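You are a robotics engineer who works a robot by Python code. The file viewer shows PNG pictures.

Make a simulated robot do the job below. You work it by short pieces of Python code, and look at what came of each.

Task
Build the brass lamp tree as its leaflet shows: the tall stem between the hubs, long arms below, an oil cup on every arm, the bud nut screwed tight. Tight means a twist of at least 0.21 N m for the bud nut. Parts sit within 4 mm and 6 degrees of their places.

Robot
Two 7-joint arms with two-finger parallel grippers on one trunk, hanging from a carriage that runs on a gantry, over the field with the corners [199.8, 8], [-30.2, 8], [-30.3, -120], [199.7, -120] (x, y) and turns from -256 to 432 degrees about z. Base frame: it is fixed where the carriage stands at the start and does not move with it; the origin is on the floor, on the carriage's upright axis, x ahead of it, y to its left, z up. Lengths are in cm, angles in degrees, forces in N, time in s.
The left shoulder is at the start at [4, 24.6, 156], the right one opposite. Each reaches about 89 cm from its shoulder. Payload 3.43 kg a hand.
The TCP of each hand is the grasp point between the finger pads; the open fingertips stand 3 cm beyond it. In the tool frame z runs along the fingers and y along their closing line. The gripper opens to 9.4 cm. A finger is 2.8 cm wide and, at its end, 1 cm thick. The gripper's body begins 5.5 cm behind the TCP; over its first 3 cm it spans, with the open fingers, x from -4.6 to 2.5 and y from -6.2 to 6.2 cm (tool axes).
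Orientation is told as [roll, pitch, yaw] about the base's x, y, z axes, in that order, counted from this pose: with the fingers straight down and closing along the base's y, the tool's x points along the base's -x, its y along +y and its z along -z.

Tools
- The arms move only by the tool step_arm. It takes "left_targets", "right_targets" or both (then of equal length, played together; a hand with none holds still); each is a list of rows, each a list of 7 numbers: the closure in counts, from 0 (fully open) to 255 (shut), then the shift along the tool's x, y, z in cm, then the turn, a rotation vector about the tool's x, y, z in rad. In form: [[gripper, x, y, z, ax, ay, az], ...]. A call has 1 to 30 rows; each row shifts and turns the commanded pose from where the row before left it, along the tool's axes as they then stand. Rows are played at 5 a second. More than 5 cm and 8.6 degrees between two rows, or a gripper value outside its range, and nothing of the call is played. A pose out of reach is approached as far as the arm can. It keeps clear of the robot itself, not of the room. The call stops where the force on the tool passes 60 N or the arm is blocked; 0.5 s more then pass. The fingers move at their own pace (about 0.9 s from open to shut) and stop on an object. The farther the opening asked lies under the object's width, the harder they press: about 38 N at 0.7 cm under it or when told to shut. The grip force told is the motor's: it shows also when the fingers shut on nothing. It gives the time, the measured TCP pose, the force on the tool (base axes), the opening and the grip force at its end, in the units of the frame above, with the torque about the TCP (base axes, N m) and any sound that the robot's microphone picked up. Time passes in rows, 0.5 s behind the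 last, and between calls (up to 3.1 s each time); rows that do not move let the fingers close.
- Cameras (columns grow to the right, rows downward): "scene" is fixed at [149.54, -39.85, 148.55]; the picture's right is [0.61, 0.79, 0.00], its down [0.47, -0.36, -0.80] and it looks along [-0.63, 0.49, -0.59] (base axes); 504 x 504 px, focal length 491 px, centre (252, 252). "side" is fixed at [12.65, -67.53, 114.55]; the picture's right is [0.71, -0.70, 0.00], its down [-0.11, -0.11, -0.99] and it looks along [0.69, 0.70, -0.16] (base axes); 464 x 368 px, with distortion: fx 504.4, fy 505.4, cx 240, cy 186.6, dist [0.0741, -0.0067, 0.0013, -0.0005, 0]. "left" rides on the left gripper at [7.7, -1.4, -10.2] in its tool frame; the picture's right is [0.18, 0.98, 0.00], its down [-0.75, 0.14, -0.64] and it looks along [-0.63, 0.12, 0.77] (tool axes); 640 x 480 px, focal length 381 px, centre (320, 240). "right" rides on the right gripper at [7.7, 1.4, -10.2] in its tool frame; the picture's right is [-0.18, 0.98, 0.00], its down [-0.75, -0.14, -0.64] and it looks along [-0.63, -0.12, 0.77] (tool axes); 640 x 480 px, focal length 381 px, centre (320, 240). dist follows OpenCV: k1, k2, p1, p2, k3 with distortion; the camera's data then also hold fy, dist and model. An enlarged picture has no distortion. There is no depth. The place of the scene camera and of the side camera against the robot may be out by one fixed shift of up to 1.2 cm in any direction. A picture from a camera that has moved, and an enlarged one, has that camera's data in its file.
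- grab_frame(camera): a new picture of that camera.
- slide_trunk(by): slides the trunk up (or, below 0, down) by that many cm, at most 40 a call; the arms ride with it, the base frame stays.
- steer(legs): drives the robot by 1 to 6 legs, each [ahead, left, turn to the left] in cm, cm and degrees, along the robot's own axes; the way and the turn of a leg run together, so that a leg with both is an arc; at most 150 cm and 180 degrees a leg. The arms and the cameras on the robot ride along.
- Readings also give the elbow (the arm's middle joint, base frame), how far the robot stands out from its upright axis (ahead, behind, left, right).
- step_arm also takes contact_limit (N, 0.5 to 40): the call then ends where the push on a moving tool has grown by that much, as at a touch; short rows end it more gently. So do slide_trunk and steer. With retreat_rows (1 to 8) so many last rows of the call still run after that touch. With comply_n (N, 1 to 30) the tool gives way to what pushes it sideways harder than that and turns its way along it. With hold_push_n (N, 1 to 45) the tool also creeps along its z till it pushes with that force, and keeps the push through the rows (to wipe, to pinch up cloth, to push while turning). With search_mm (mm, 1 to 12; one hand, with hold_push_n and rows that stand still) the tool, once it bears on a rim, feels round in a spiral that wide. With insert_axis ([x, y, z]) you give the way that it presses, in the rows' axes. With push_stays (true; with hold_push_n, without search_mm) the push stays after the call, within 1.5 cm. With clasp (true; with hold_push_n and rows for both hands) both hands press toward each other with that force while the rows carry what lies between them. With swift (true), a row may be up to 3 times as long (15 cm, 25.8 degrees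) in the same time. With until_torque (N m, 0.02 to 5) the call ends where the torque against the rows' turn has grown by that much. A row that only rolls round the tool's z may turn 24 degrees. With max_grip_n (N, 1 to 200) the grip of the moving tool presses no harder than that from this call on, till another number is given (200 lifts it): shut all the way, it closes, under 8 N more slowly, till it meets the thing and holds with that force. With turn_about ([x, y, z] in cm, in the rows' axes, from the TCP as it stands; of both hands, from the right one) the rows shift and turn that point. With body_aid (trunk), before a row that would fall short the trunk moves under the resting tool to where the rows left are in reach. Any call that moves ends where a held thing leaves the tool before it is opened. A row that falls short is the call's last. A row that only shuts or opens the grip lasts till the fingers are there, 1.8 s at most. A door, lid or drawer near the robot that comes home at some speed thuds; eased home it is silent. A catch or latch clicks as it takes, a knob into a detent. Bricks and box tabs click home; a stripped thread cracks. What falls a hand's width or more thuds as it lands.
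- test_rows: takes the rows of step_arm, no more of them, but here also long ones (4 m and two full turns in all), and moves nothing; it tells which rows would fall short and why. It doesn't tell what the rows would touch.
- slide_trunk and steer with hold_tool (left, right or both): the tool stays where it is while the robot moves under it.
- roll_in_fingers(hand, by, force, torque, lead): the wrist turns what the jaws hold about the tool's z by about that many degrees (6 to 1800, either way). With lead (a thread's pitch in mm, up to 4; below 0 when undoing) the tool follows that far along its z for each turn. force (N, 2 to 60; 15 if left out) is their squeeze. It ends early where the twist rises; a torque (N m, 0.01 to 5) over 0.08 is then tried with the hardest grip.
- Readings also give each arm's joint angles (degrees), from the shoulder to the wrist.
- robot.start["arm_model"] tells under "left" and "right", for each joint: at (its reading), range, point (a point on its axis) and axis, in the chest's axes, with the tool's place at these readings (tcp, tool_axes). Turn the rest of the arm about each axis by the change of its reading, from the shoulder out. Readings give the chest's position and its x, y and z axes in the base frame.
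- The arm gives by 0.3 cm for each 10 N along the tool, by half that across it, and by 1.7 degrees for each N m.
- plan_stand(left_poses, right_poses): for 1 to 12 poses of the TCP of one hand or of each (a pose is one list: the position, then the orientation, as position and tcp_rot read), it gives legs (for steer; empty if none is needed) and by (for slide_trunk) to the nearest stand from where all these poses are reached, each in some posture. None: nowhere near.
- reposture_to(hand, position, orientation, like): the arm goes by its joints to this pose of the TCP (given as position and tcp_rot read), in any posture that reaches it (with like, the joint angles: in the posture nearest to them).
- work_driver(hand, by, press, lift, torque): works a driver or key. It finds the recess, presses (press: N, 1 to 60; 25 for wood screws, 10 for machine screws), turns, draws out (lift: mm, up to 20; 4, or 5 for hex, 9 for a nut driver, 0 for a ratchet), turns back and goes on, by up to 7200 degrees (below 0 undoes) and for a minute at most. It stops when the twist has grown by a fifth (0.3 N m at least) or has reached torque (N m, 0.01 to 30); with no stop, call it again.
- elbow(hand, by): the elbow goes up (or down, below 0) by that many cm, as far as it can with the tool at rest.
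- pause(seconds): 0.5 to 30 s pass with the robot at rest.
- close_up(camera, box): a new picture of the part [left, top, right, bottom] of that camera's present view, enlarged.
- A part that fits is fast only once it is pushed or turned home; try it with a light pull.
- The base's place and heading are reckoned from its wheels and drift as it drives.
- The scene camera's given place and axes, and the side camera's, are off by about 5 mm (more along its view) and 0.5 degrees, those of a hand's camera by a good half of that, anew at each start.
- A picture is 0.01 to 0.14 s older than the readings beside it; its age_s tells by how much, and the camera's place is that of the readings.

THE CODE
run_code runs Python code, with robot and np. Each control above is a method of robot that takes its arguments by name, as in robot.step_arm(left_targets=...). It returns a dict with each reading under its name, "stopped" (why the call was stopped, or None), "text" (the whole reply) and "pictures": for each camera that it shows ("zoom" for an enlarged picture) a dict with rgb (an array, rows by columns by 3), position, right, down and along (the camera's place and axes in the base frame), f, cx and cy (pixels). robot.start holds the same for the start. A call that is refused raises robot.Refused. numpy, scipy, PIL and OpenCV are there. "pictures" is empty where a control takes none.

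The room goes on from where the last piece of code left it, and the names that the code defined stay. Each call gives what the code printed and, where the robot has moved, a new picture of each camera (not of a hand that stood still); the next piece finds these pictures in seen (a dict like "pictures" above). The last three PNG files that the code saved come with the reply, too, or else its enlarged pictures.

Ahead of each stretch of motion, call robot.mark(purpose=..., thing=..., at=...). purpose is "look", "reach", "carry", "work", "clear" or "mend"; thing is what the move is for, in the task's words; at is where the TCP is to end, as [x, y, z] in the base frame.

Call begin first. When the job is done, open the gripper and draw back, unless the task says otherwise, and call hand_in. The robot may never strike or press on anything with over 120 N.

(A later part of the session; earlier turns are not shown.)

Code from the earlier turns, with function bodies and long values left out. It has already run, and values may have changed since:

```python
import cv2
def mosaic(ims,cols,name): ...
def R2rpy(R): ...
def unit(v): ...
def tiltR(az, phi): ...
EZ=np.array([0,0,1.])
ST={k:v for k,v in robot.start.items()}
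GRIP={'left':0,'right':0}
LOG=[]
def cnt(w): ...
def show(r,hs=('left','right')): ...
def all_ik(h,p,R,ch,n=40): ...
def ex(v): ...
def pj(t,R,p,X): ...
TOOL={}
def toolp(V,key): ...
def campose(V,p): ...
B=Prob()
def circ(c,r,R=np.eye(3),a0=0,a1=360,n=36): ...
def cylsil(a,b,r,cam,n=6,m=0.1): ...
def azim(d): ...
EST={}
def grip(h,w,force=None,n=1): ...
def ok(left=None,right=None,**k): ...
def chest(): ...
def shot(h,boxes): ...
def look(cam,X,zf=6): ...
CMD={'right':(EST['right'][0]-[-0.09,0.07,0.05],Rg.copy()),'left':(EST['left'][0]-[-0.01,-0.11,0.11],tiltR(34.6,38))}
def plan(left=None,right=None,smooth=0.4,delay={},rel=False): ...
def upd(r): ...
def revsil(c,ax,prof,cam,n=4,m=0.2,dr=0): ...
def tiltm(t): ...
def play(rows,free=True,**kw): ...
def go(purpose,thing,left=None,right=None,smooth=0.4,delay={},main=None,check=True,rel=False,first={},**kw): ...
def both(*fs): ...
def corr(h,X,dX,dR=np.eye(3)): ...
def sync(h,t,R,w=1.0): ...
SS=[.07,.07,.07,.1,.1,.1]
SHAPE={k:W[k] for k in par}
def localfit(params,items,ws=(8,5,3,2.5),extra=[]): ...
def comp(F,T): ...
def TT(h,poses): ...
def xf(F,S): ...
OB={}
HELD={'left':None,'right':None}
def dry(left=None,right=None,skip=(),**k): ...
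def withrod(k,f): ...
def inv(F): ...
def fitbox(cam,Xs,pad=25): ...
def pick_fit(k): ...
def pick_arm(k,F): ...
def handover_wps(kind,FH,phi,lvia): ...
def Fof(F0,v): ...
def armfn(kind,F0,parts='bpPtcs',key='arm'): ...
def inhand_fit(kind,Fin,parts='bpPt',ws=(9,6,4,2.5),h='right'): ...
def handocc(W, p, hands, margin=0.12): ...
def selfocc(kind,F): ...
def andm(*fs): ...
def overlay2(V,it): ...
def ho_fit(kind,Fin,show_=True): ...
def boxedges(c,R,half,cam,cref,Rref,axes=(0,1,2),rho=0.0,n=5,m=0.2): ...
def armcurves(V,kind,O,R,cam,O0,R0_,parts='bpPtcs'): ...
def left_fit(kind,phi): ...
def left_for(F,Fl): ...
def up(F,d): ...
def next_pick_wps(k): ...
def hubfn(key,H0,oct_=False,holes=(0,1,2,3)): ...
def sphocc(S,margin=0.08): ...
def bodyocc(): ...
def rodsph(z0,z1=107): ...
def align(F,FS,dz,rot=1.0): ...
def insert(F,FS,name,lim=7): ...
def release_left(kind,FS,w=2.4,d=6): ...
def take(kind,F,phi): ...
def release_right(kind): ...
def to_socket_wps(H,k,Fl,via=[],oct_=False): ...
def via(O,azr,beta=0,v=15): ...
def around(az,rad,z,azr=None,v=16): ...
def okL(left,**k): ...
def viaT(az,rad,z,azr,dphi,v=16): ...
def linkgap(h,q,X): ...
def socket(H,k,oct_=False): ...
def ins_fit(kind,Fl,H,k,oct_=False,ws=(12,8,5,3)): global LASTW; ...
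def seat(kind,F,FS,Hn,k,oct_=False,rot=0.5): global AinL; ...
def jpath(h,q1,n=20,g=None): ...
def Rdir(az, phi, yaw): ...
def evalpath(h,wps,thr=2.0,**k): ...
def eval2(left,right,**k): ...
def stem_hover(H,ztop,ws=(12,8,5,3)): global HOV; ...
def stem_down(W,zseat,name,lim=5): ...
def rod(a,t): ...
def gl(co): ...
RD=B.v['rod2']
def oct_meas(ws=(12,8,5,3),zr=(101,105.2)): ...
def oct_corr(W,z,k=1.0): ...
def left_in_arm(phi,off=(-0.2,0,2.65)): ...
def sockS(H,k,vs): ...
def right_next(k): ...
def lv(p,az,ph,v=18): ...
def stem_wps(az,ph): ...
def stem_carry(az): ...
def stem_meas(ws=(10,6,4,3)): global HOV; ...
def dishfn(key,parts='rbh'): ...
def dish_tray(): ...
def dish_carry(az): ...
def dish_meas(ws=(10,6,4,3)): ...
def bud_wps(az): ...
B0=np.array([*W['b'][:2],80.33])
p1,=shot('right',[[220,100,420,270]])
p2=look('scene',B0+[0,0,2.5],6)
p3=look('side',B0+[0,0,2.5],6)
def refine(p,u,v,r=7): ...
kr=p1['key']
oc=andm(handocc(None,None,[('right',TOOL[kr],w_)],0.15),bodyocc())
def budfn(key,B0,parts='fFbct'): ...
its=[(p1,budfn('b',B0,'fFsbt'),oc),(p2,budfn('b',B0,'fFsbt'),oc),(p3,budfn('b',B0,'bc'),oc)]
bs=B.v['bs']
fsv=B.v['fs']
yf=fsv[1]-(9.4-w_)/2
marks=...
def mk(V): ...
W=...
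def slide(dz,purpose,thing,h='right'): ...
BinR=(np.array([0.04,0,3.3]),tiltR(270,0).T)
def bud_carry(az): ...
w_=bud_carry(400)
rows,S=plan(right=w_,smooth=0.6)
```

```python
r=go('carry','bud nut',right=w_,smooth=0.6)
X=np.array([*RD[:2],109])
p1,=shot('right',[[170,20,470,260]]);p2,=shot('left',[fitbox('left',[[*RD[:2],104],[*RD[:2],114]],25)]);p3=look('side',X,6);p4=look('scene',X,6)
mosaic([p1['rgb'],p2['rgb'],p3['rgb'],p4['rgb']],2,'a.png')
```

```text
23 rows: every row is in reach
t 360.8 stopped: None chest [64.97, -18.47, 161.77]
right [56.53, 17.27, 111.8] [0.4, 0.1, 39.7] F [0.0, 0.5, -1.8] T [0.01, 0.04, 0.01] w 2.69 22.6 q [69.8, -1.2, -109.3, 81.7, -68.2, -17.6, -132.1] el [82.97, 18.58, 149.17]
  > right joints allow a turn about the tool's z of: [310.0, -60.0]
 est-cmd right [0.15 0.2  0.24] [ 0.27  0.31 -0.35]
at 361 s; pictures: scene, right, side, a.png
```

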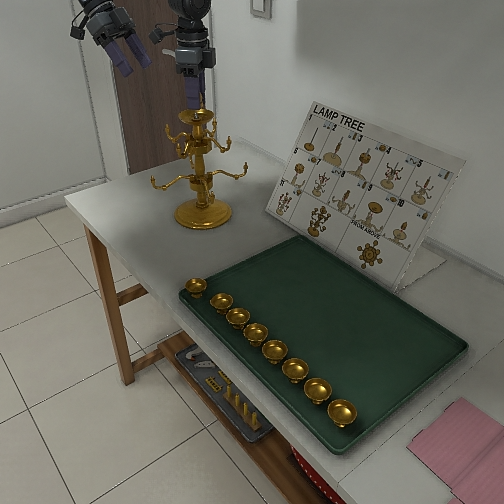

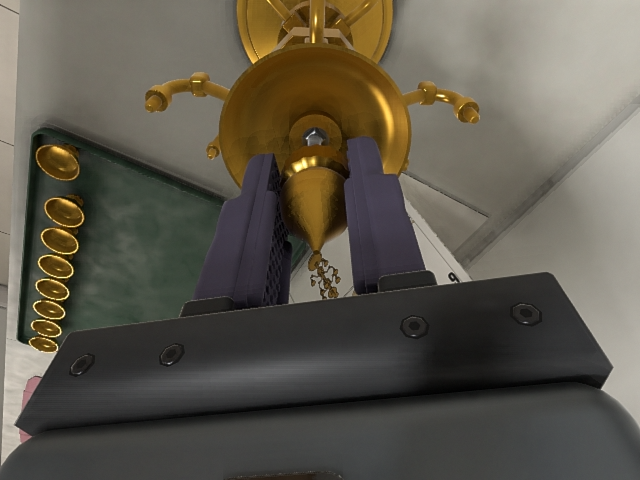

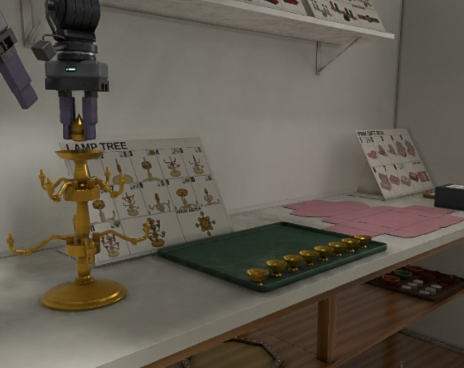

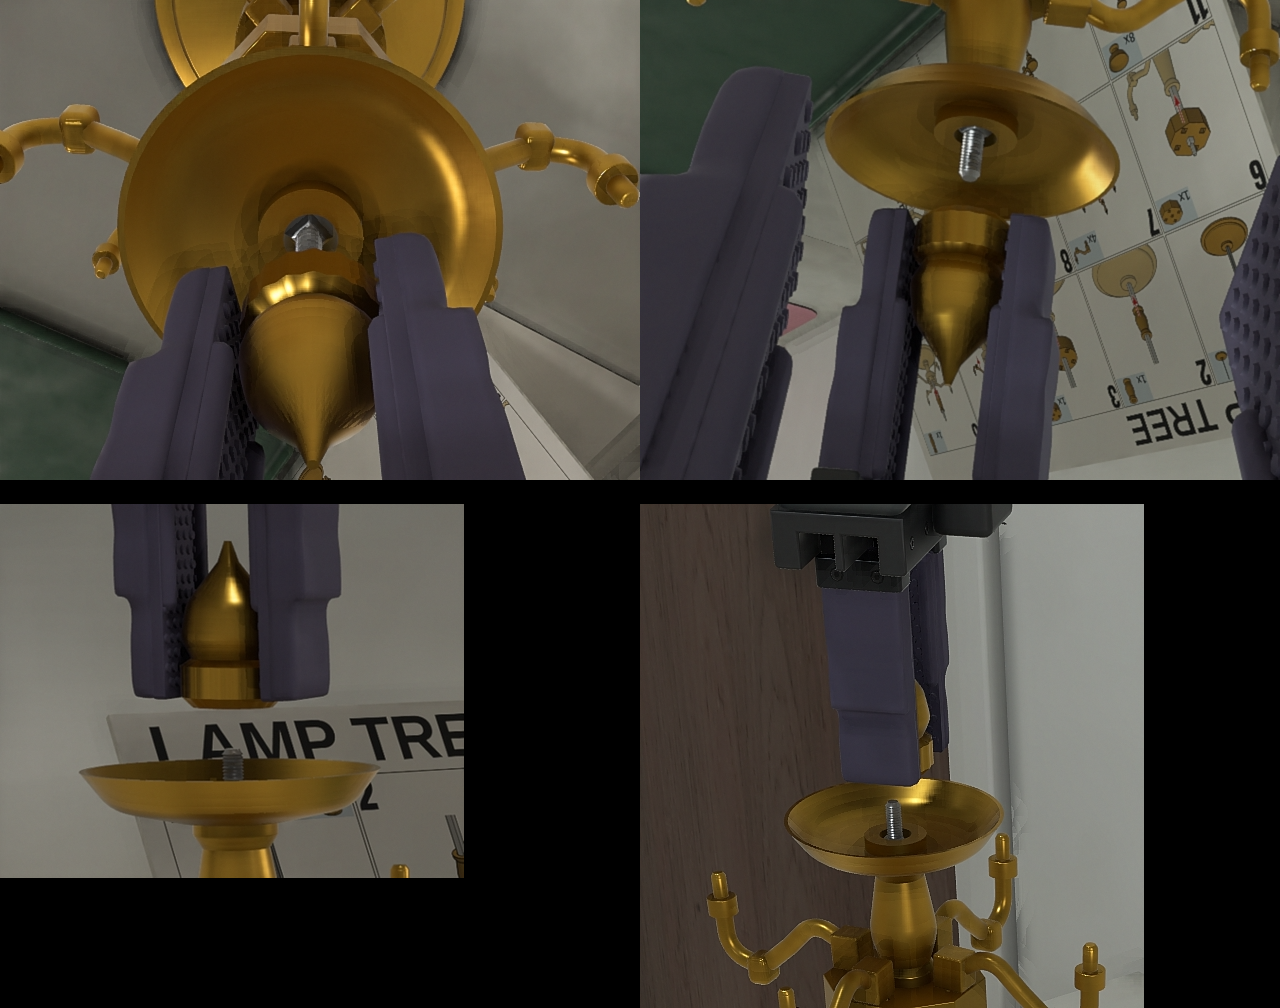

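```python
def budfn(key,B0,parts):
    def f(V,cam):
        v=V[key];R=tiltm(v[3:5]);ax=R[:,2];c=v[:3];rf,h0,hf_,hb,rb,r1,r2,ht,r0=V['budd'];a=azim(cam-B0);cs=[]
        if 'o' in parts: cs+=[circ(c,r0,R,a-60,a+60,14)]
        if 'f' in parts: cs+=[circ(c+h0*ax,rf,R,a-70,a+70,24)]
        if 'F' in parts: cs+=[circ(c+hf_*ax,rf,R,a-70,a+70,24)]
        if 's' in parts: cs+=cylsil(c+0.4*ax,c+1.1*ax,rf+0.02,cam,6,0)
        if 'b' in parts: cs+=revsil(c,ax,[((hb-0.12,rb),(hb+0.12,rb))],cam,5,0)
        if 'c' in parts: cs+=revsil(c,ax,[((3.3,r1),(4.5,r2))],cam,8,0.05)
        if 't' in parts: cs+=[circ(c+ht*ax,0.08,R,a+80,a+280,8)]
        return cs
    return f
SHAPE['budd']=np.array([1.38,0.27,1.2,2.1,1.35,0.9,0.17,4.82,1.15])
DISHP=np.array([*RD[:2],105.15,0,0])
def bud_meas(ws=(9,6,4,3),shape=False,prior=True,showthread=True):
    global DISHP
    Fb=comp(EST['right'],BinR);B0=Fb[0];X=B0+[0,0,0.7]
    p1,=shot('right',[[170,20,470,260]]);p2,=shot('left',[fitbox('left',[[*RD[:2],104],[*RD[:2],114]],25)]);p3=look('side',X,6);p4=look('scene',X,6);kr,kl=p1['key'],p2['key']
    oc=andm(handocc(None,None,[('left',TOOL[kl],ST['left_grip_width']),('right',TOOL[kr],ST['right_grip_width']+0.1)],0.06),bodyocc())
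    bo=sphocc(xf(Fb,np.array([[0,0,0.8,1.5],[0,0,2.1,1.45],[0,0,3.3,1.0]])));od=andm(oc,bo)
    zt=min(107.05,B0[2]-0.6)
    th=lambda z0:(lambda V,c:cylsil([*V['rod'][:2],z0],[*V['rod'][:2],zt],V['thr'][0],c,6) if zt>z0+0.15 else [])
    above=lambda uv,X,t:X[:,2]+(t[2]-X[:,2])*4.2/np.linalg.norm(t[:2]-X[:,:2],axis=1)>106.7
    its=[(p1,budfn('b',B0,'fFt'),oc),(p1,dishfn('d','rbh'),od),(p2,budfn('b',B0,'fsbct'),andm(oc,above)),(p2,both(dishfn('d','r'),th(106.2)),od),(p3,budfn('b',B0,'osbct'),andm(oc,above)),(p3,both(dishfn('d','r'),th(106.6)),od),(p4,budfn('b',B0,'sb'),oc),(p4,both(dishfn('d','r'),th(106.2)),od)]
    def held(V):
        t,R=toolp(V,kr);F=comp(inv((t,R)),(V['b'][:3],tiltm(V['b'][3:5])));return np.r_[(F[0]-BinR[0])/np.array([0.06,0.03,0.06]),np.degrees(F[1][:2,2])/np.array([0.8,0.4])]*(1 if prior else 0.1)
    par={kr:(np.zeros(6),SS),kl:(np.zeros(6),SS),'b':([*B0,0,0],[1,1,1,3,3]),'rod':(RD,[.05,.05,.3]),'d':(DISHP,[.05,.05,.03,.5,.5])}
    if shape: par['budd']=(SHAPE['budd'],[.03,.05,.1,.1,.03,.05,.03,.05,.1])
    W=localfit(par,its,ws=ws,extra=[('held',held)])
    ims=[]
    for p in(p1,p2,p3,p4):
        q=dict(p)
        for it in its:
            if it[0] is p: q['rgb']=overlay2(W,(q,)+it[1:])
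        ims.append(q['rgb'])
    mosaic(ims,2,'a.png');EST['right']=toolp(W,kr);t,R=EST['right'];DISHP=W['d'].copy()
    print('nut offset',W['b'][:2]-W['rod'][:2],'z',W['b'][2],'tilt',W['b'][3:5],'in tool',R.T@(W['b'][:3]-t),'tool tilt',R2rpy(R),'est-cmd',t-CMD['right'][0]);return W
W=bud_meas(shape=True)
```

```text
edges n/rms px: [(53, 1.01), (68, 0.46), (45, 0.99), (71, 0.83), (46, 0.81), (84, 0.66), (11, 0.16), (68, 1.27)]
  R128 [ 0.06  0.   -0.   -0.02 -0.04  0.  ] [0.01 0.01 0.02 0.09 0.09 0.1 ]
  L128 [-0.   -0.    0.06  0.06 -0.03  0.  ] [0.04 0.03 0.03 0.08 0.08 0.09]
  b [ 56.47  17.31 108.47  -0.27   1.  ] [0.01 0.01 0.01 0.21 0.25]
  rod [ 56.33  17.14 -20.19] [0.01 0.02 0.3 ]
  d [ 56.31  17.16 105.18  -0.08  -0.04] [0.01 0.01 0.01 0.09 0.09]
  budd [1.38 0.3  1.17 2.1  1.34 0.95 0.14 4.8  1.14] [0.01 0.02 0.02 0.1  0.01 0.02 0.02 0.01 0.1 ]
nut offset [0.13 0.17] z 108.47134347180273 tilt [-0.27  1.  ] in tool [ 0.05 -0.    3.32] tool tilt [ 0.36  0.05 39.65] est-cmd [0.21 0.21 0.24]
at 361 s; pictures: a.png
```

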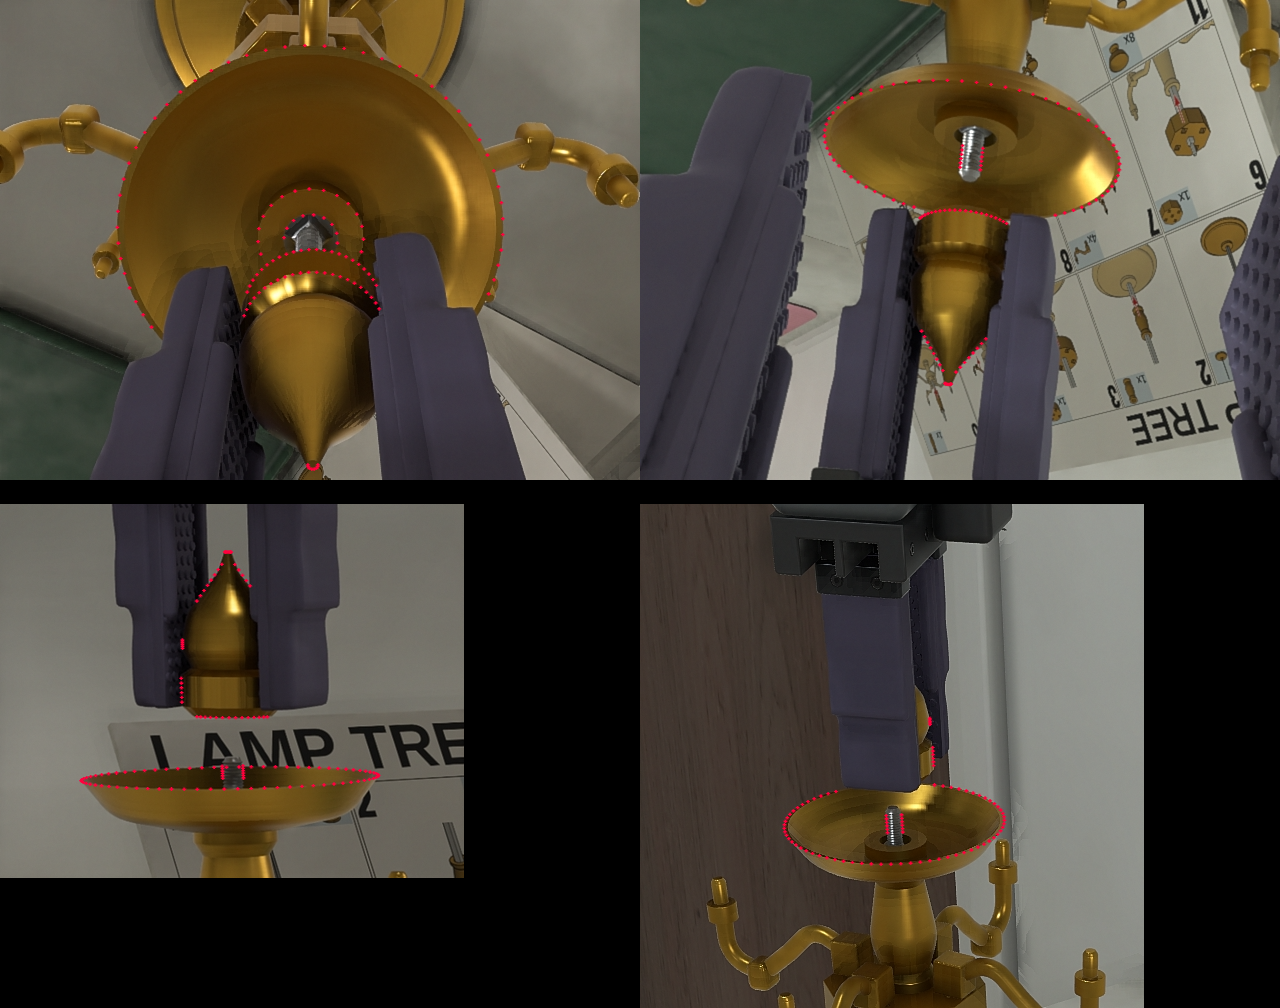

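```python
SHAPE['budd']=W['budd'].copy();BinR=(np.array([0.045,0,3.32]),BinR[1])
sync('right',EST['right'][0],CMD['right'][1],1.0)
c=W['b'][:3];tl=np.degrees(np.cross(EZ,-EST['right'][1][:,2]))
p,R=corr('right',c,np.array([*(W['rod'][:2]-c[:2]),107.45-c[2]]),ex(-0.8*tl))
r=go('carry','bud nut',right=[(p,R,None,2.0)])
W=bud_meas(ws=(7,5,3))
```

```text
5 rows: every row is in reach
t 362.0 stopped: None chest [64.97, -18.47, 161.77]
right [56.33, 17.27, 110.74] [-0.1, -0.1, 39.5] F [0.3, -0.2, -0.9] T [0.03, 0.0, 0.02] w 2.69 22.0 q [68.9, -2.1, -110.0, 79.5, -67.5, -17.3, -133.1] el [82.48, 18.37, 148.55]
  > right joints allow a turn about the tool's z of: [320.0, -60.0]
 est-cmd right [-0.05  0.1   0.02] [ 0.23  0.16 -0.48]
edges n/rms px: [(50, 0.84), (51, 0.34), (48, 1.05), (60, 0.77), (46, 0.8), (72, 0.54), (11, 0.16), (65, 1.3)]
  R129 [ 0.02  0.03 -0.03 -0.04 -0.04  0.  ] [0.01 0.01 0.02 0.09 0.09 0.1 ]
  L129 [-0.03  0.01  0.06  0.06 -0.04  0.01] [0.04 0.03 0.03 0.08 0.08 0.09]
  b [ 56.3   17.26 107.47  -0.42   0.58] [0.01 0.01 0.01 0.19 0.21]
  rod [ 56.34  17.18 -20.19] [0.02 0.02 0.3 ]
  d [ 56.29  17.19 105.17  -0.11   0.01] [0.01 0.01 0.   0.08 0.08]
nut offset [-0.04  0.08] z 107.47275397230058 tilt [-0.42  0.58] in tool [0.06 0.01 3.29] tool tilt [-0.07 -0.07 39.52] est-cmd [-0.02  0.12 -0.  ]
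at 362 s; pictures: scene, right, side, a.png
```

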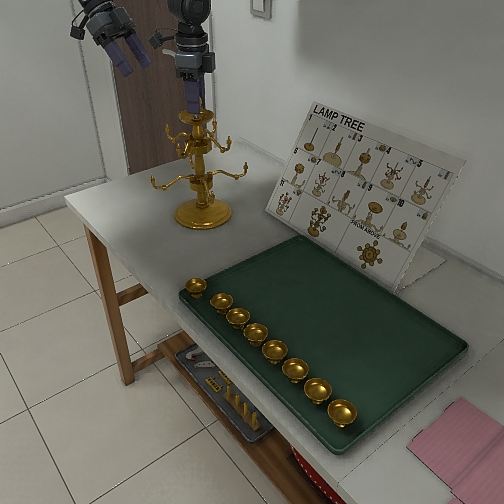

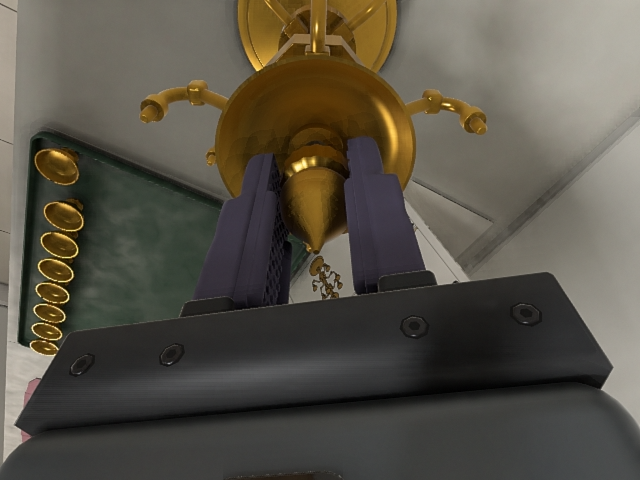

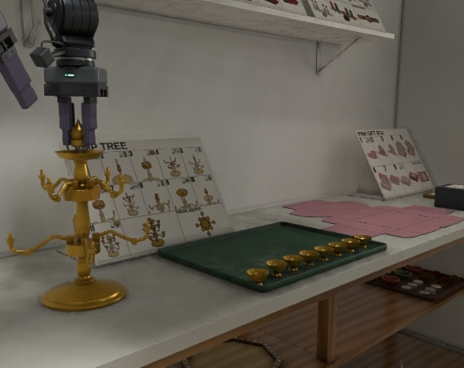

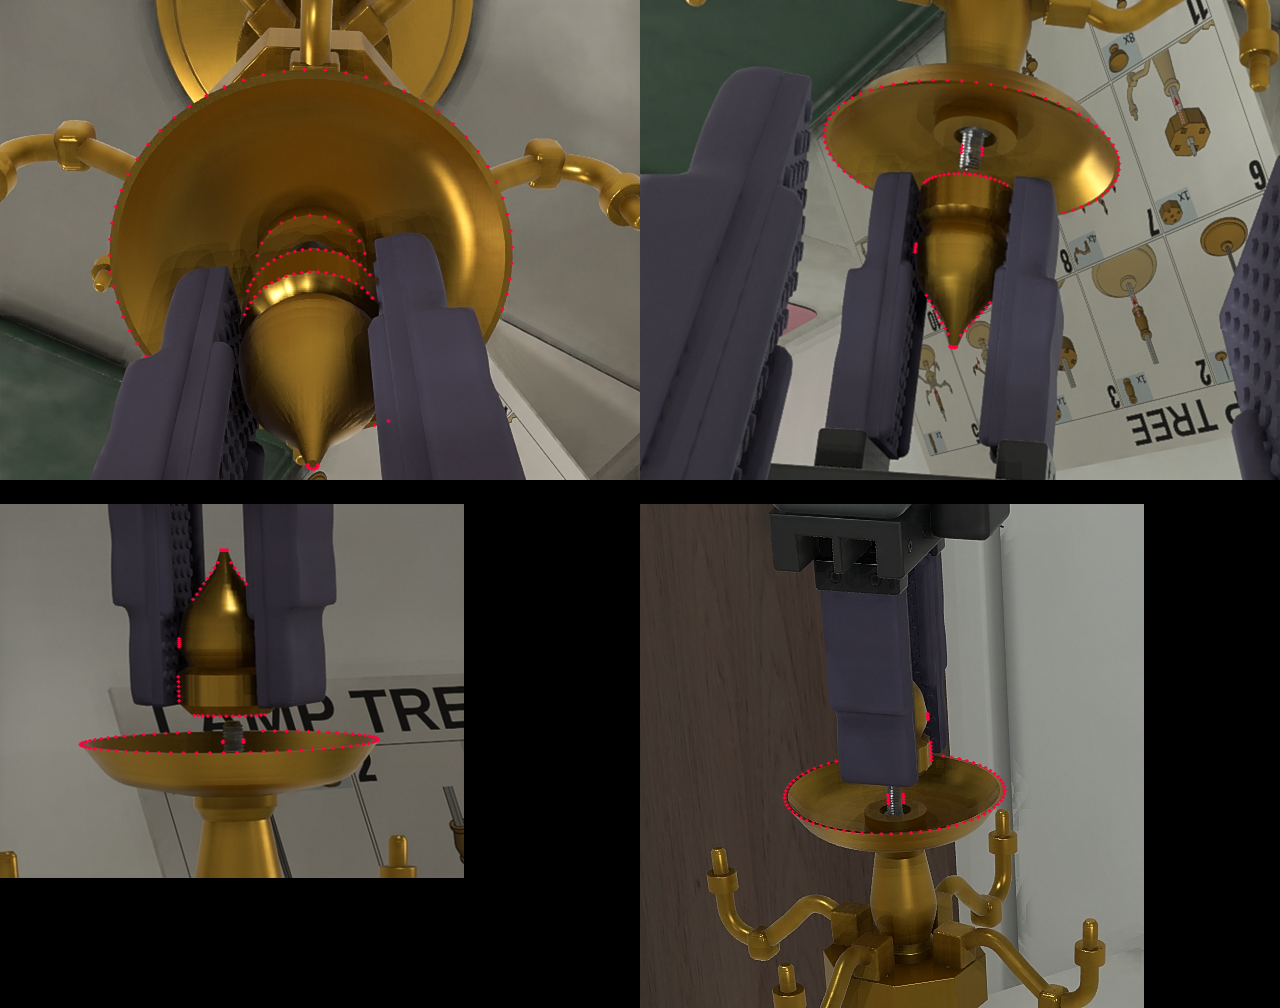

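```python
sync('right',EST['right'][0],CMD['right'][1],1.0)
c=W['b'][:3];p,R=corr('right',c,np.array([*(0.85*(W['rod'][:2]-c[:2])),-0.12]))
r=go('carry','bud nut',right=[(p,R,None,0.8),(p-[0,0,0.9],R,None,1.0)],smooth=0.2,contact_limit=3.5)
W=bud_meas(ws=(7,5,3))
```

```text
7 rows: every row is in reach
t 363.6 stopped: None chest [64.97, -18.46, 161.77]
right [56.27, 17.14, 109.81] [0.0, 0.0, 39.6] F [-1.6, 1.3, -2.0] T [0.02, 0.0, 0.0] w 2.69 22.4 q [68.0, -2.4, -110.8, 78.2, -66.3, -17.7, -133.9] el [82.32, 17.83, 147.88]
  > right joints allow a turn about the tool's z of: [320.0, -60.0]
 est-cmd right [-0.14 -0.1   0.07] [ 0.22  0.19 -0.46]
edges n/rms px: [(51, 1.1), (41, 1.21), (41, 1.27), (54, 0.83), (43, 1.44), (54, 0.78), (11, 0.26), (57, 1.33)]
  R130 [-0.   -0.02  0.1   0.12 -0.    0.  ] [0.01 0.01 0.02 0.09 0.09 0.1 ]
  L130 [ 0.04  0.03  0.05 -0.01 -0.05  0.  ] [0.04 0.03 0.03 0.08 0.08 0.09]
  b [ 56.27  17.11 106.44  -0.37   1.4 ] [0.01 0.01 0.01 0.21 0.23]
  rod [ 56.31  17.12 -20.19] [0.05 0.05 0.3 ]
  d [ 56.35  17.19 105.17  -0.13   0.02] [0.01 0.01 0.   0.09 0.08]
nut offset [-0.04 -0.  ] z 106.43545958795599 tilt [-0.37  1.4 ] in tool [-0.02 -0.02  3.48] tool tilt [ 0.09 -0.11 39.54] est-cmd [-0.14 -0.12  0.17]
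at 364 s; pictures: scene, right, side, a.png
```

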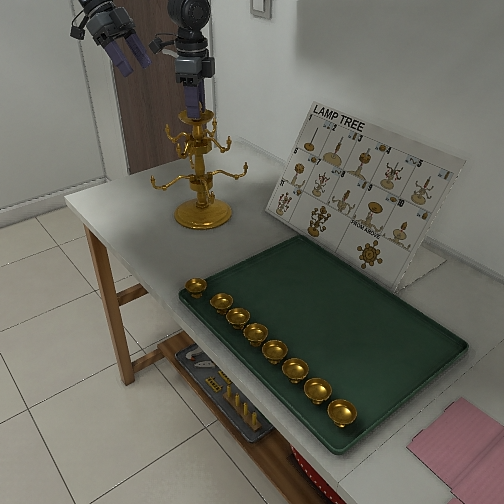

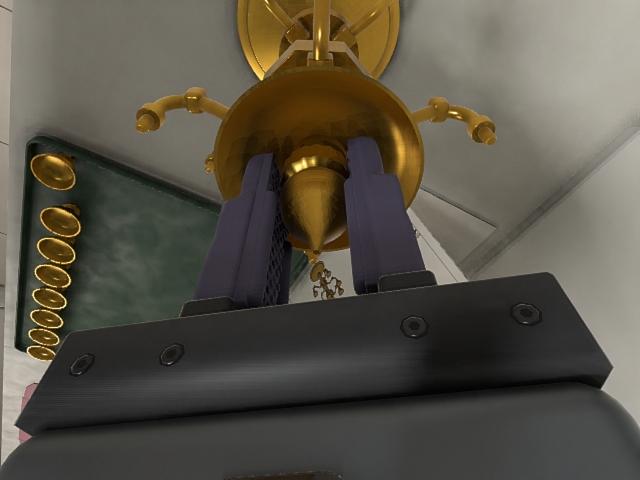

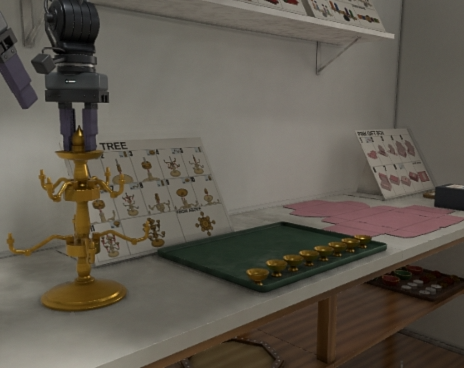

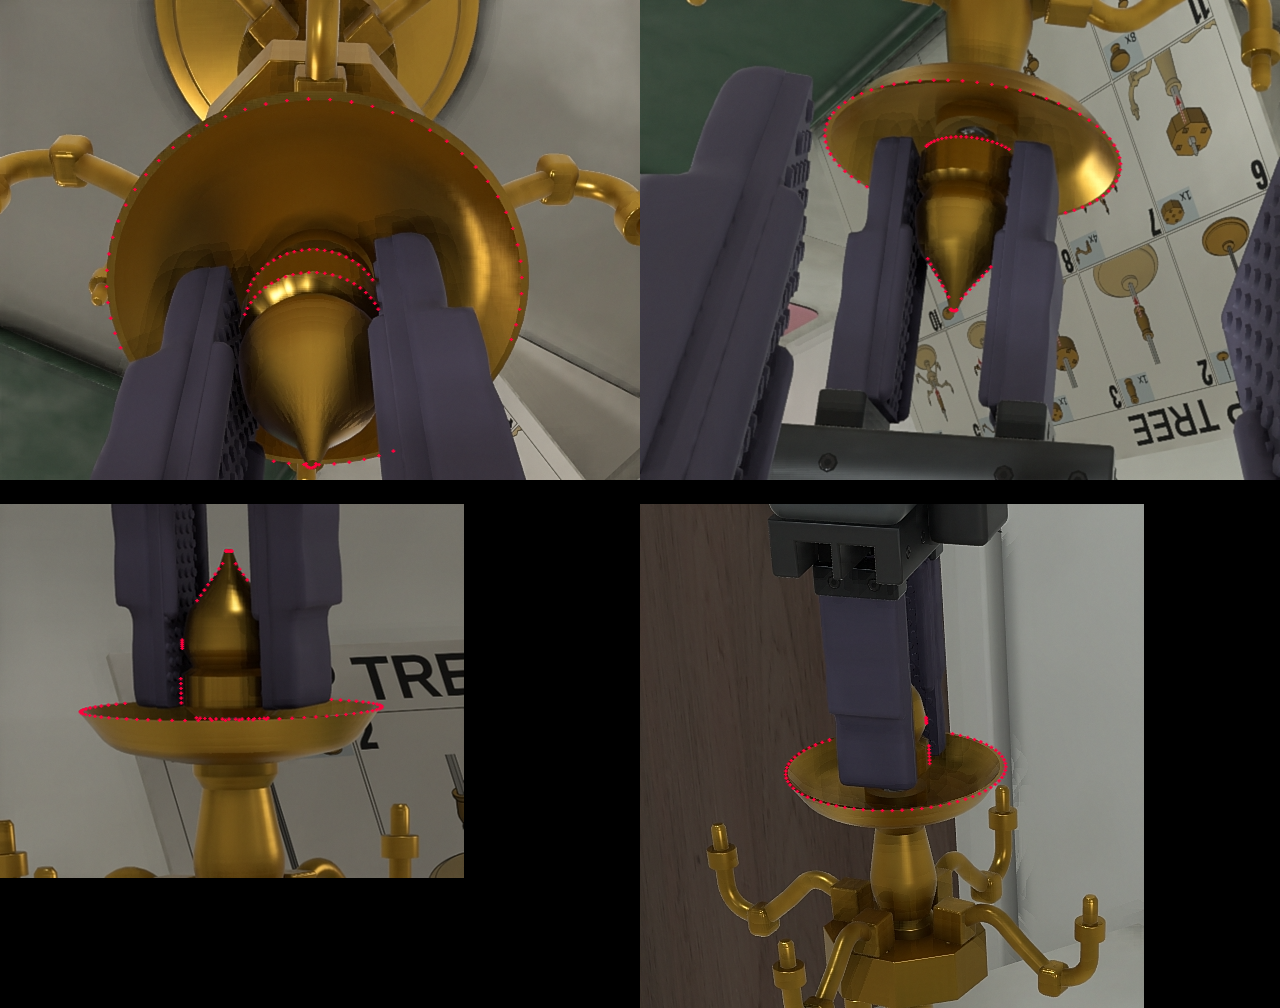

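```python
pc_,Rc=CMD['right']
r=go('carry','bud nut',right=[(pc_+[-0.02,0.02,-0.55],Rc,None,0.5)],smooth=0.2,contact_limit=3.5)
print(r['text'][:600]);print(comp(EST['right'],BinR)[0])
p2,=shot('left',[fitbox('left',[[*RD[:2],105],[*RD[:2],110]],15)]);p4=look('scene',[*RD[:2],107],6);p3=look('side',[*RD[:2],107],6)
mosaic([p2['rgb'],p3['rgb'],p4['rgb']],3,'a.png')
```

```text
7 rows: every row is in reach
t 364.9 stopped: stopped in row 4 (right hand): the force on the tool changed by as much as was asked; the commanded pose now lies on the row's line, as far along as the tool got chest [64.97, -18.47, 161.77]
right [56.33, 17.18, 109.65] [-0.1, -0.1, 39.5] F [-0.2, -0.5, -0.7] T [0.11, 0.0, 0.0] w 2.69 22.3 q [67.9, -2.5, -110.9, 78.0, -66.2, -17.6, -134.0] el [82.34, 18.06, 147.83]
  > right joints allow a turn about the tool's z of: [320.0, -60.0]
  > stopped in row 4 (right hand): the force on the tool changed by as much as was asked; the commanded pose now lies on the row's line, as far along as the tool got
 est-cmd right [-0.06 -0.08 -0.  ] [ 0.25  0.12 -0.5 ]
time: 364.9
left_position: [41.17, 10.0, 117.09]
left_tcp_rot: [0.3, -34.7, 25.0]
left_ft_force: [0.1, 0.1, 0.0]
left_ft_torque: [-0.01, -0.02, -0.02]
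left_grip_width: 5.97
left_finger_force: 0.0
left_joint angles: [32.5, 75.3, -77.8, 125.8, -28.0, -13.5, 46.1]
left_elbow: [7.62, -12.07, 152.1]
right_position: [56.33, 17.18, 109.65]
right_tcp_rot: [-0.1, -0.1, 39.5]
right_ft_force: [-0.2, -0.5, -0.7]
right_ft_torque: [0.11, 0.0, 0.0]
right_grip_width: 2.69
right_finger_force: 22.3
right_joint angles: [67.9, -2.5, -110.9, 78.0, -66.2, -17.6, -134.0]
right_elbow: [82.34, 18.06, 147.83]
right joi
[ 56.29  17.12 106.36]
at 365 s; pictures: scene, side, a.png
```

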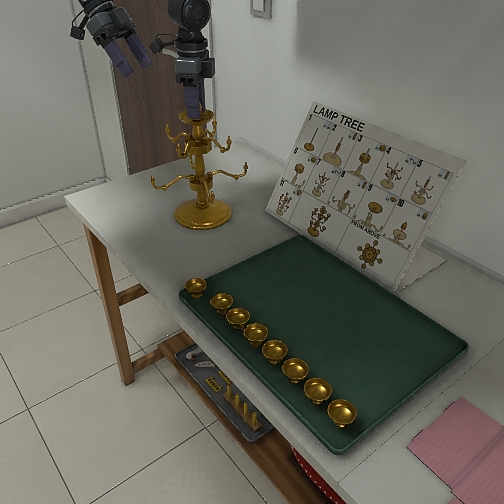

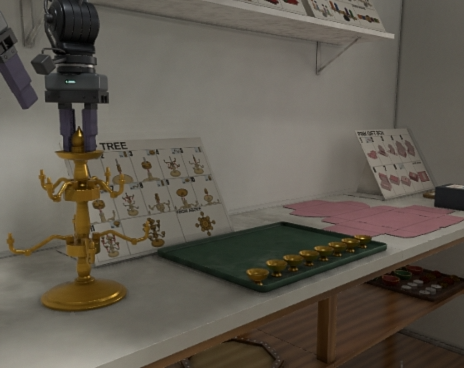

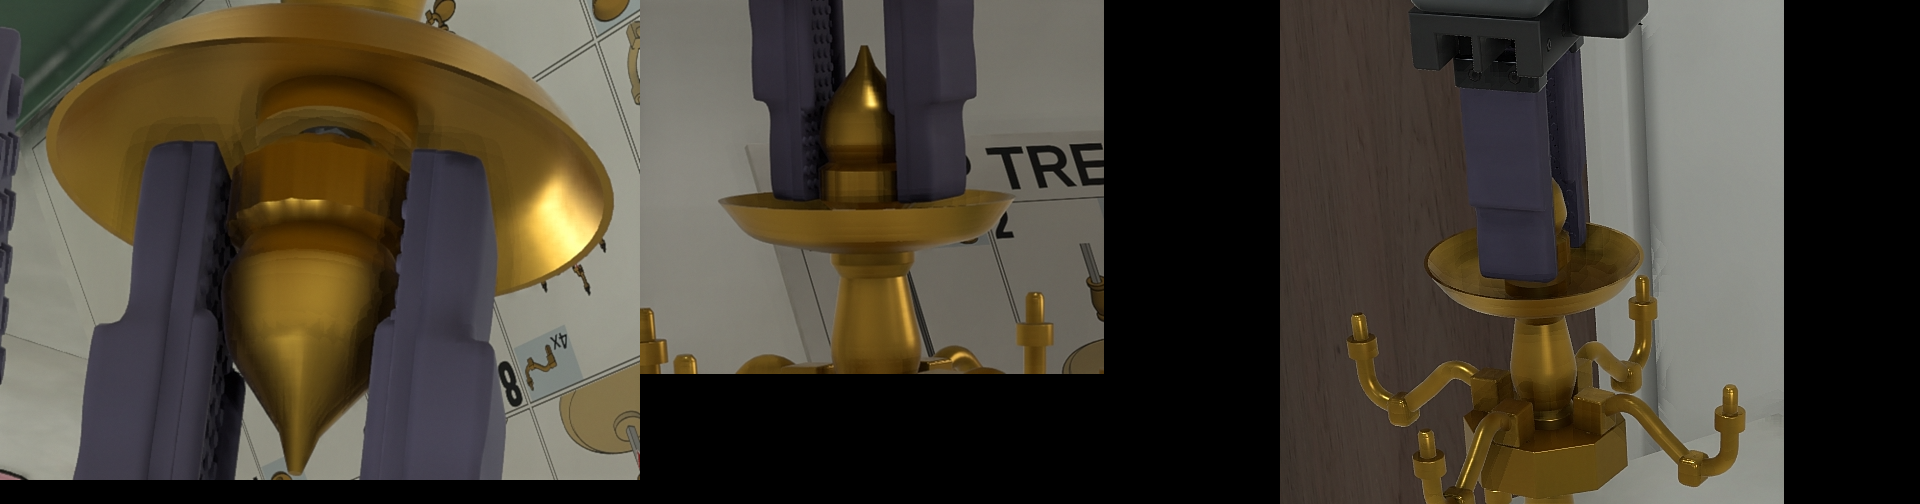

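```python
def roll(by,torque,force=18,lead=1.0):
    robot.mark(purpose='work',thing='bud nut',at=[round(float(x),2) for x in EST['right'][0]-[0,0,lead*by/3600]])
    r=upd(robot.roll_in_fingers(hand='right',by=by,force=force,torque=torque,lead=lead));LOG.append({k:v for k,v in r.items() if k!='pictures'})
    print(r['text']);CMD['right']=EST['right'];GRIP['right']=int(round(cnt(r['right_grip_width'])));return r
def nut_z(name='a.png'):
    B0=np.array([*RD[:2],NZ]);X=B0+[0,0,0.7]
    p2,=shot('left',[fitbox('left',[[*RD[:2],104],[*RD[:2],112]],25)]);p3=look('side',X,6);p4=look('scene',X,6);p1,=shot('right',[[170,60,470,285]]);kl=p2['key'];kr=p1['key']
    oc=andm(handocc(None,None,[('left',TOOL[kl],ST['left_grip_width']),('right',EST['right'],ST['right_grip_width']+0.1)],0.08),bodyocc())
    bo=sphocc(B0.tolist()*0+np.array([[*(B0+[0,0,h]),r_] for h,r_ in((0.8,1.5),(2.1,1.45),(3.3,1.0))])) if 0 else sphocc(np.array([[*(B0+[0,0,h]),r_] for h,r_ in((0.8,1.5),(2.1,1.45),(3.3,1.0))]));od=andm(oc,bo)
    above=lambda uv,X,t:X[:,2]+(t[2]-X[:,2])*4.2/np.linalg.norm(t[:2]-X[:,:2],axis=1)>106.75
    its=[(p1,budfn('b',B0,'Ft'),oc),(p1,dishfn('d','r'),od),(p2,budfn('b',B0,'Fbct'),andm(oc,above)),(p2,dishfn('d','r'),od),(p3,budfn('b',B0,'Fbct'),andm(oc,above)),(p3,dishfn('d','r'),od),(p4,budfn('b',B0,'Fbct'),oc),(p4,dishfn('d','r'),od)]
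    W=localfit({kr:(np.zeros(6),SS),kl:(np.zeros(6),SS),'b':([*B0,0,0],[.1,.1,.3,1,1]),'d':([*RD[:2],105.17,0,0],[.08,.08,.03,.5,.5])},its,ws=(9,6,4,2.5))
    ims=[]
    for p in(p1,p2,p3,p4):
        q=dict(p)
        for it in its:
            if it[0] is p: q['rgb']=overlay2(W,(q,)+it[1:])
        ims.append(q['rgb'])
    mosaic(ims,2,name);t,R=toolp(W,kr)
    print('gap nut-boss',W['b'][2]-W['d'][2]-0.8,'tool axis - nut',(t+3*R[:,2])[:2]-W['b'][:2]);return W
NZ=106.35;W=nut_z('b.png')
r=roll(720,0.3)
NZ=106.2;W=nut_z()
```

```text
edges n/rms px: [(27, 1.1), (49, 0.54), (49, 1.01), (53, 0.83), (42, 0.8), (54, 0.6), (9, 1.06), (58, 0.89)]
  R131 [ 0.03 -0.   -0.01  0.    0.05 -0.  ] [0.01 0.01 0.01 0.09 0.09 0.1 ]
  L131 [-0.05 -0.01  0.08  0.04 -0.04  0.01] [0.03 0.03 0.03 0.08 0.08 0.09]
  b [ 56.3   17.09 106.36  -1.13   0.63] [0.01 0.01 0.01 0.23 0.25]
  d [ 56.3   17.17 105.18  -0.09  -0.02] [0.01 0.01 0.   0.08 0.08]
gap nut-boss 0.3868077409792334 tool axis - nut [0.05 0.06]
time: 429.8
left_position: [41.16, 10.01, 117.1]
left_tcp_rot: [0.4, -34.7, 25.0]
left_ft_force: [0.5, 0.0, -0.1]
left_mean force: [0.11, 0.25, 0.03]
left_ft_torque: [-0.02, -0.01, -0.04]
left_grip_width: 5.97
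left_finger_force: 0.0
left_joint angles: [32.5, 75.3, -77.9, 125.7, -28.0, -13.5, 46.1]
left_elbow: [7.86, -12.08, 152.35]
right_position: [56.3, 17.19, 109.05]
right_tcp_rot: [-0.2, 0.3, 80.7]
right_ft_force: [-0.9, 0.3, 0.8]
right_mean force: [-0.24, -0.22, 0.16]
right_ft_torque: [0.01, 0.01, 0.0]
right_grip_width: 4.19
right_finger_force: 0.1
right_joint angles: [44.0, 0.4, -75.7, 70.8, -83.6, -47.0, 165.6]
right_elbow: [84.66, 11.18, 137.85]
trunk travel left (down, up): [-77.0, 1.1]
robot x, y, heading: [64.94, -18.15, 94.7]
stands out: [48.0, 9.4, 63.9, 30.9]
chest position: [64.97, -18.47, 161.79]
chest axes: [[-0.0806, 0.9967, 0.0], [-0.9967, -0.0806, 0.0], [0.0, 0.0, 1.0]]
fingers rolled: 697.0
strokes: 10
edges n/rms px: [(32, 0.75), (49, 0.24), (33, 0.66), (45, 0.75), (58, 0.65), (48, 0.42), (15, 0.22), (56, 0.63)]
  R132 [ 0.03  0.04  0.02 -0.02  0.02  0.  ] [0.01 0.01 0.01 0.08 0.09 0.1 ]
  L132 [-0.03 -0.03  0.06  0.06 -0.04 -0.01] [0.03 0.03 0.03 0.08 0.08 0.09]
  b [ 56.31  17.07 106.18  -0.78   0.13] [0.01 0.01 0.01 0.22 0.19]
  d [ 56.32  17.11 105.18  -0.14   0.03] [0.01 0.01 0.01 0.08 0.08]
gap nut-boss 0.2012040748424766 tool axis - nut [0.02 0.06]
at 430 s; pictures: scene, right, side, b.png, a.png
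```

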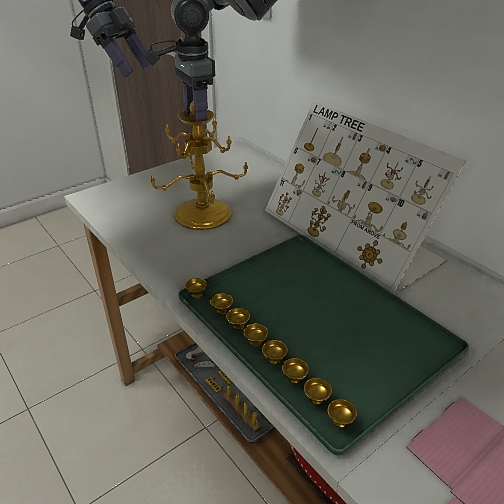

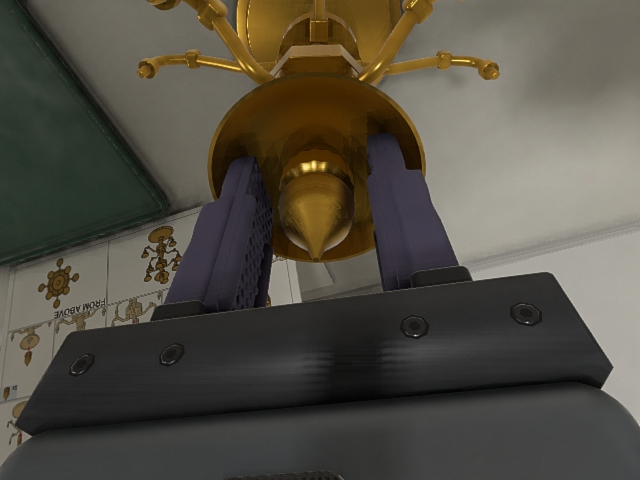

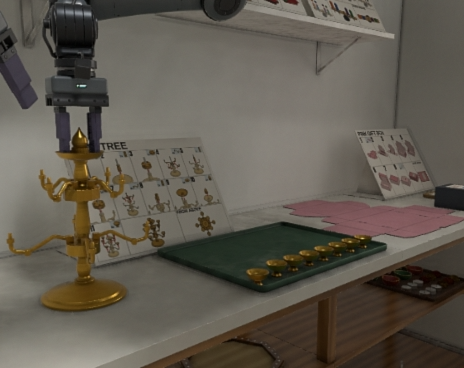

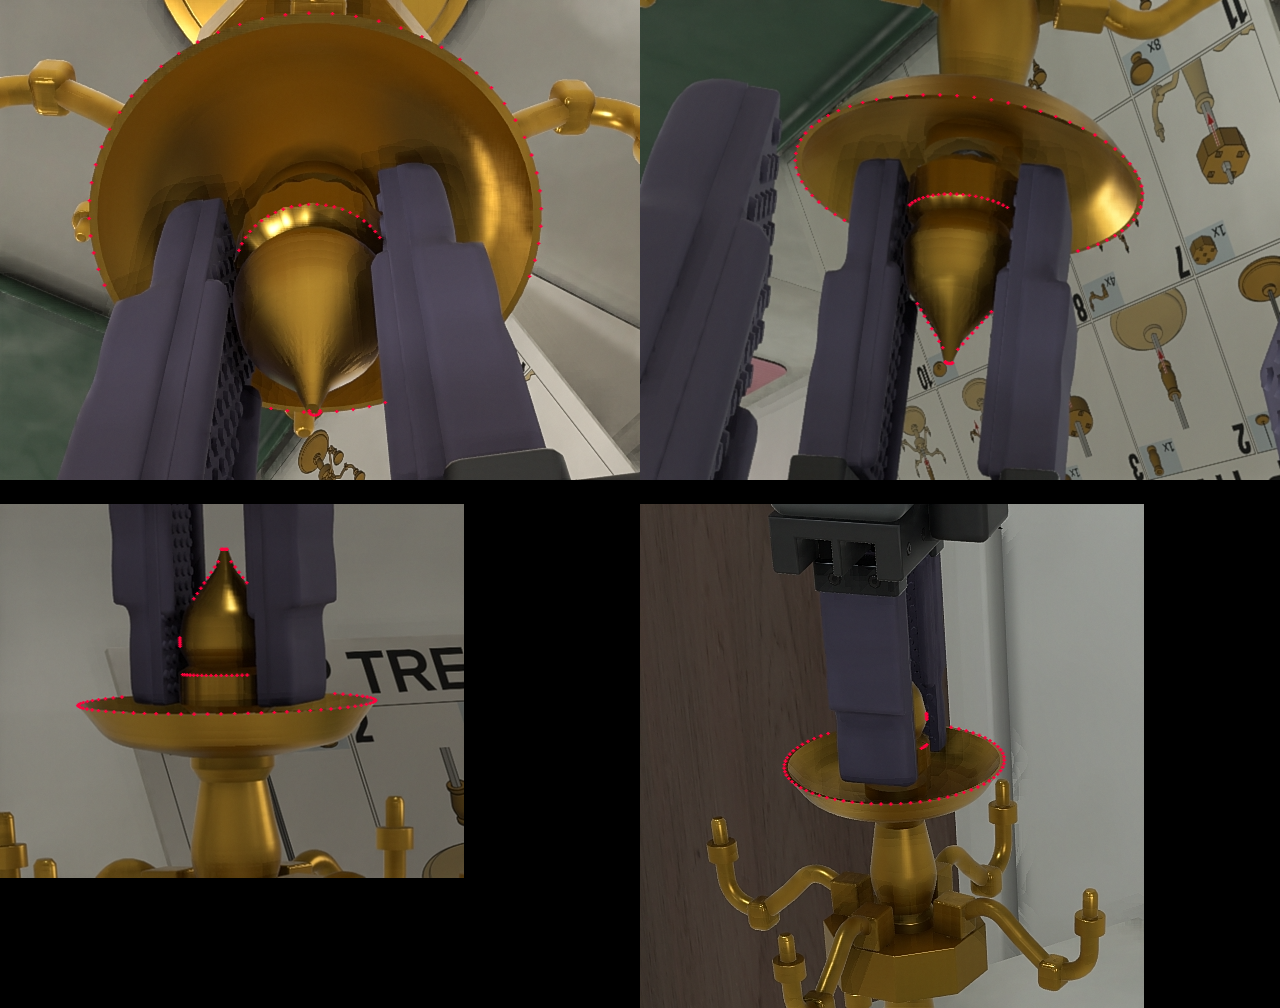

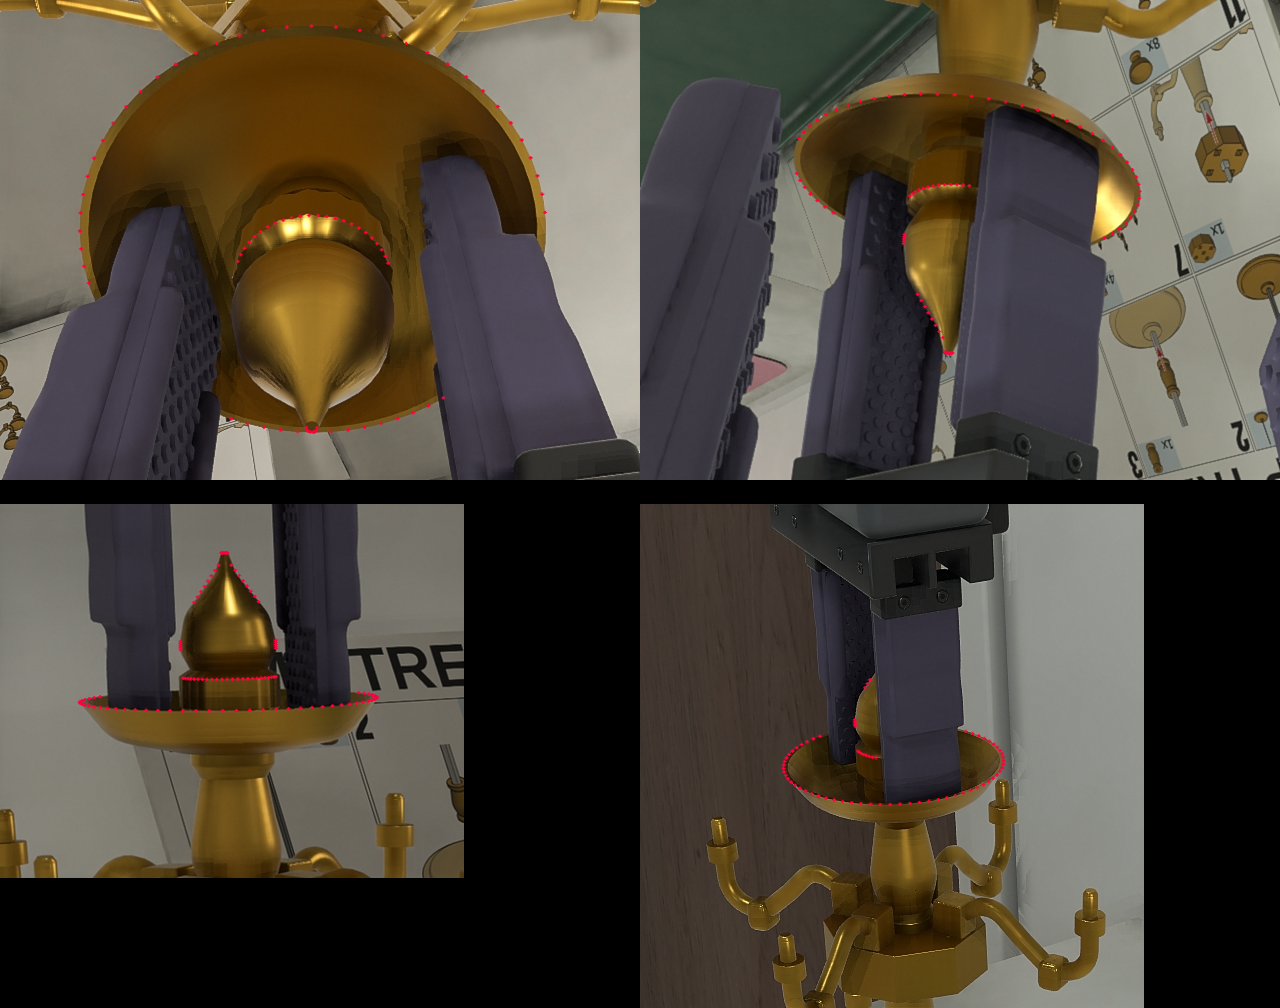

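```python
EST['right']=toolp(W,[k for k in W if k.startswith('R1')][-1]) if 0 else EST['right']
def rollrows(deg,g,dz=0.0,first=None):
    n=int(np.ceil(abs(deg)/23.0))+1;w=np.ones(n);w[0]=w[-1]=0.5;w/=w.sum()
    return [[g,0,0,float(dz*x),0,0,float(np.radians(deg*x))] for x in w]
t_,R_=EST['right'];tl=np.degrees(np.cross(EZ,-R_[:,2]));print(t_,tl)
g_open=int(round(cnt(3.7)))
d=R_.T@np.array([-0.02,-0.05,0.42]);rv=R_.T@np.radians(-0.7*tl)
rows=[[g_open,*map(float,d),float(rv[0]),float(rv[1]),float(np.radians(-7))]]+rollrows(-313,g_open)
print(robot.test_rows(right_targets=rows+rollrows(305,g_open,0.085)[:0])['text'])
robot.mark(purpose='work',thing='bud nut',at=[round(float(x),2) for x in t_+[-0.02,-0.05,0.42]])
r=play({'right':rows})
NZ=106.18;W=nut_z()
```

```text
[ 56.29  17.11 109.06] [-0.34 -0.08  0.  ]
every row is in reach
t 433.5 stopped: None chest [64.91, -18.48, 161.72]
right [56.38, 16.96, 109.5] [0.1, 0.1, 40.9] F [0.4, 0.0, 0.4] T [0.03, -0.01, -0.02] w 3.71 0.1 q [76.4, -7.0, -123.8, 80.4, -56.3, -8.2, -127.3] el [79.71, 18.78, 152.12]
  > right joints allow a turn about the tool's z of: [320.0, -60.0]
 est-cmd right [ 0.08 -0.09  0.05] [0.11 0.1  0.24]
edges n/rms px: [(32, 0.9), (46, 0.42), (58, 0.97), (49, 0.79), (52, 0.65), (49, 0.57), (13, 0.48), (58, 0.74)]
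  R133 [ 0.01  0.11 -0.06 -0.03  0.03 -0.  ] [0.01 0.01 0.01 0.09 0.09 0.1 ]
  L133 [-0.01  0.01  0.06 -0.02 -0.06  0.01] [0.03 0.03 0.03 0.08 0.08 0.09]
  b [ 56.29  17.11 106.18  -0.62   0.68] [0.01 0.01 0.01 0.2  0.22]
  d [ 56.32  17.13 105.18  -0.06  -0.02] [0.01 0.01 0.   0.08 0.08]
gap nut-boss 0.19173634498225733 tool axis - nut [ 0.07 -0.02]
at 433 s; pictures: scene, right, side, a.png
```

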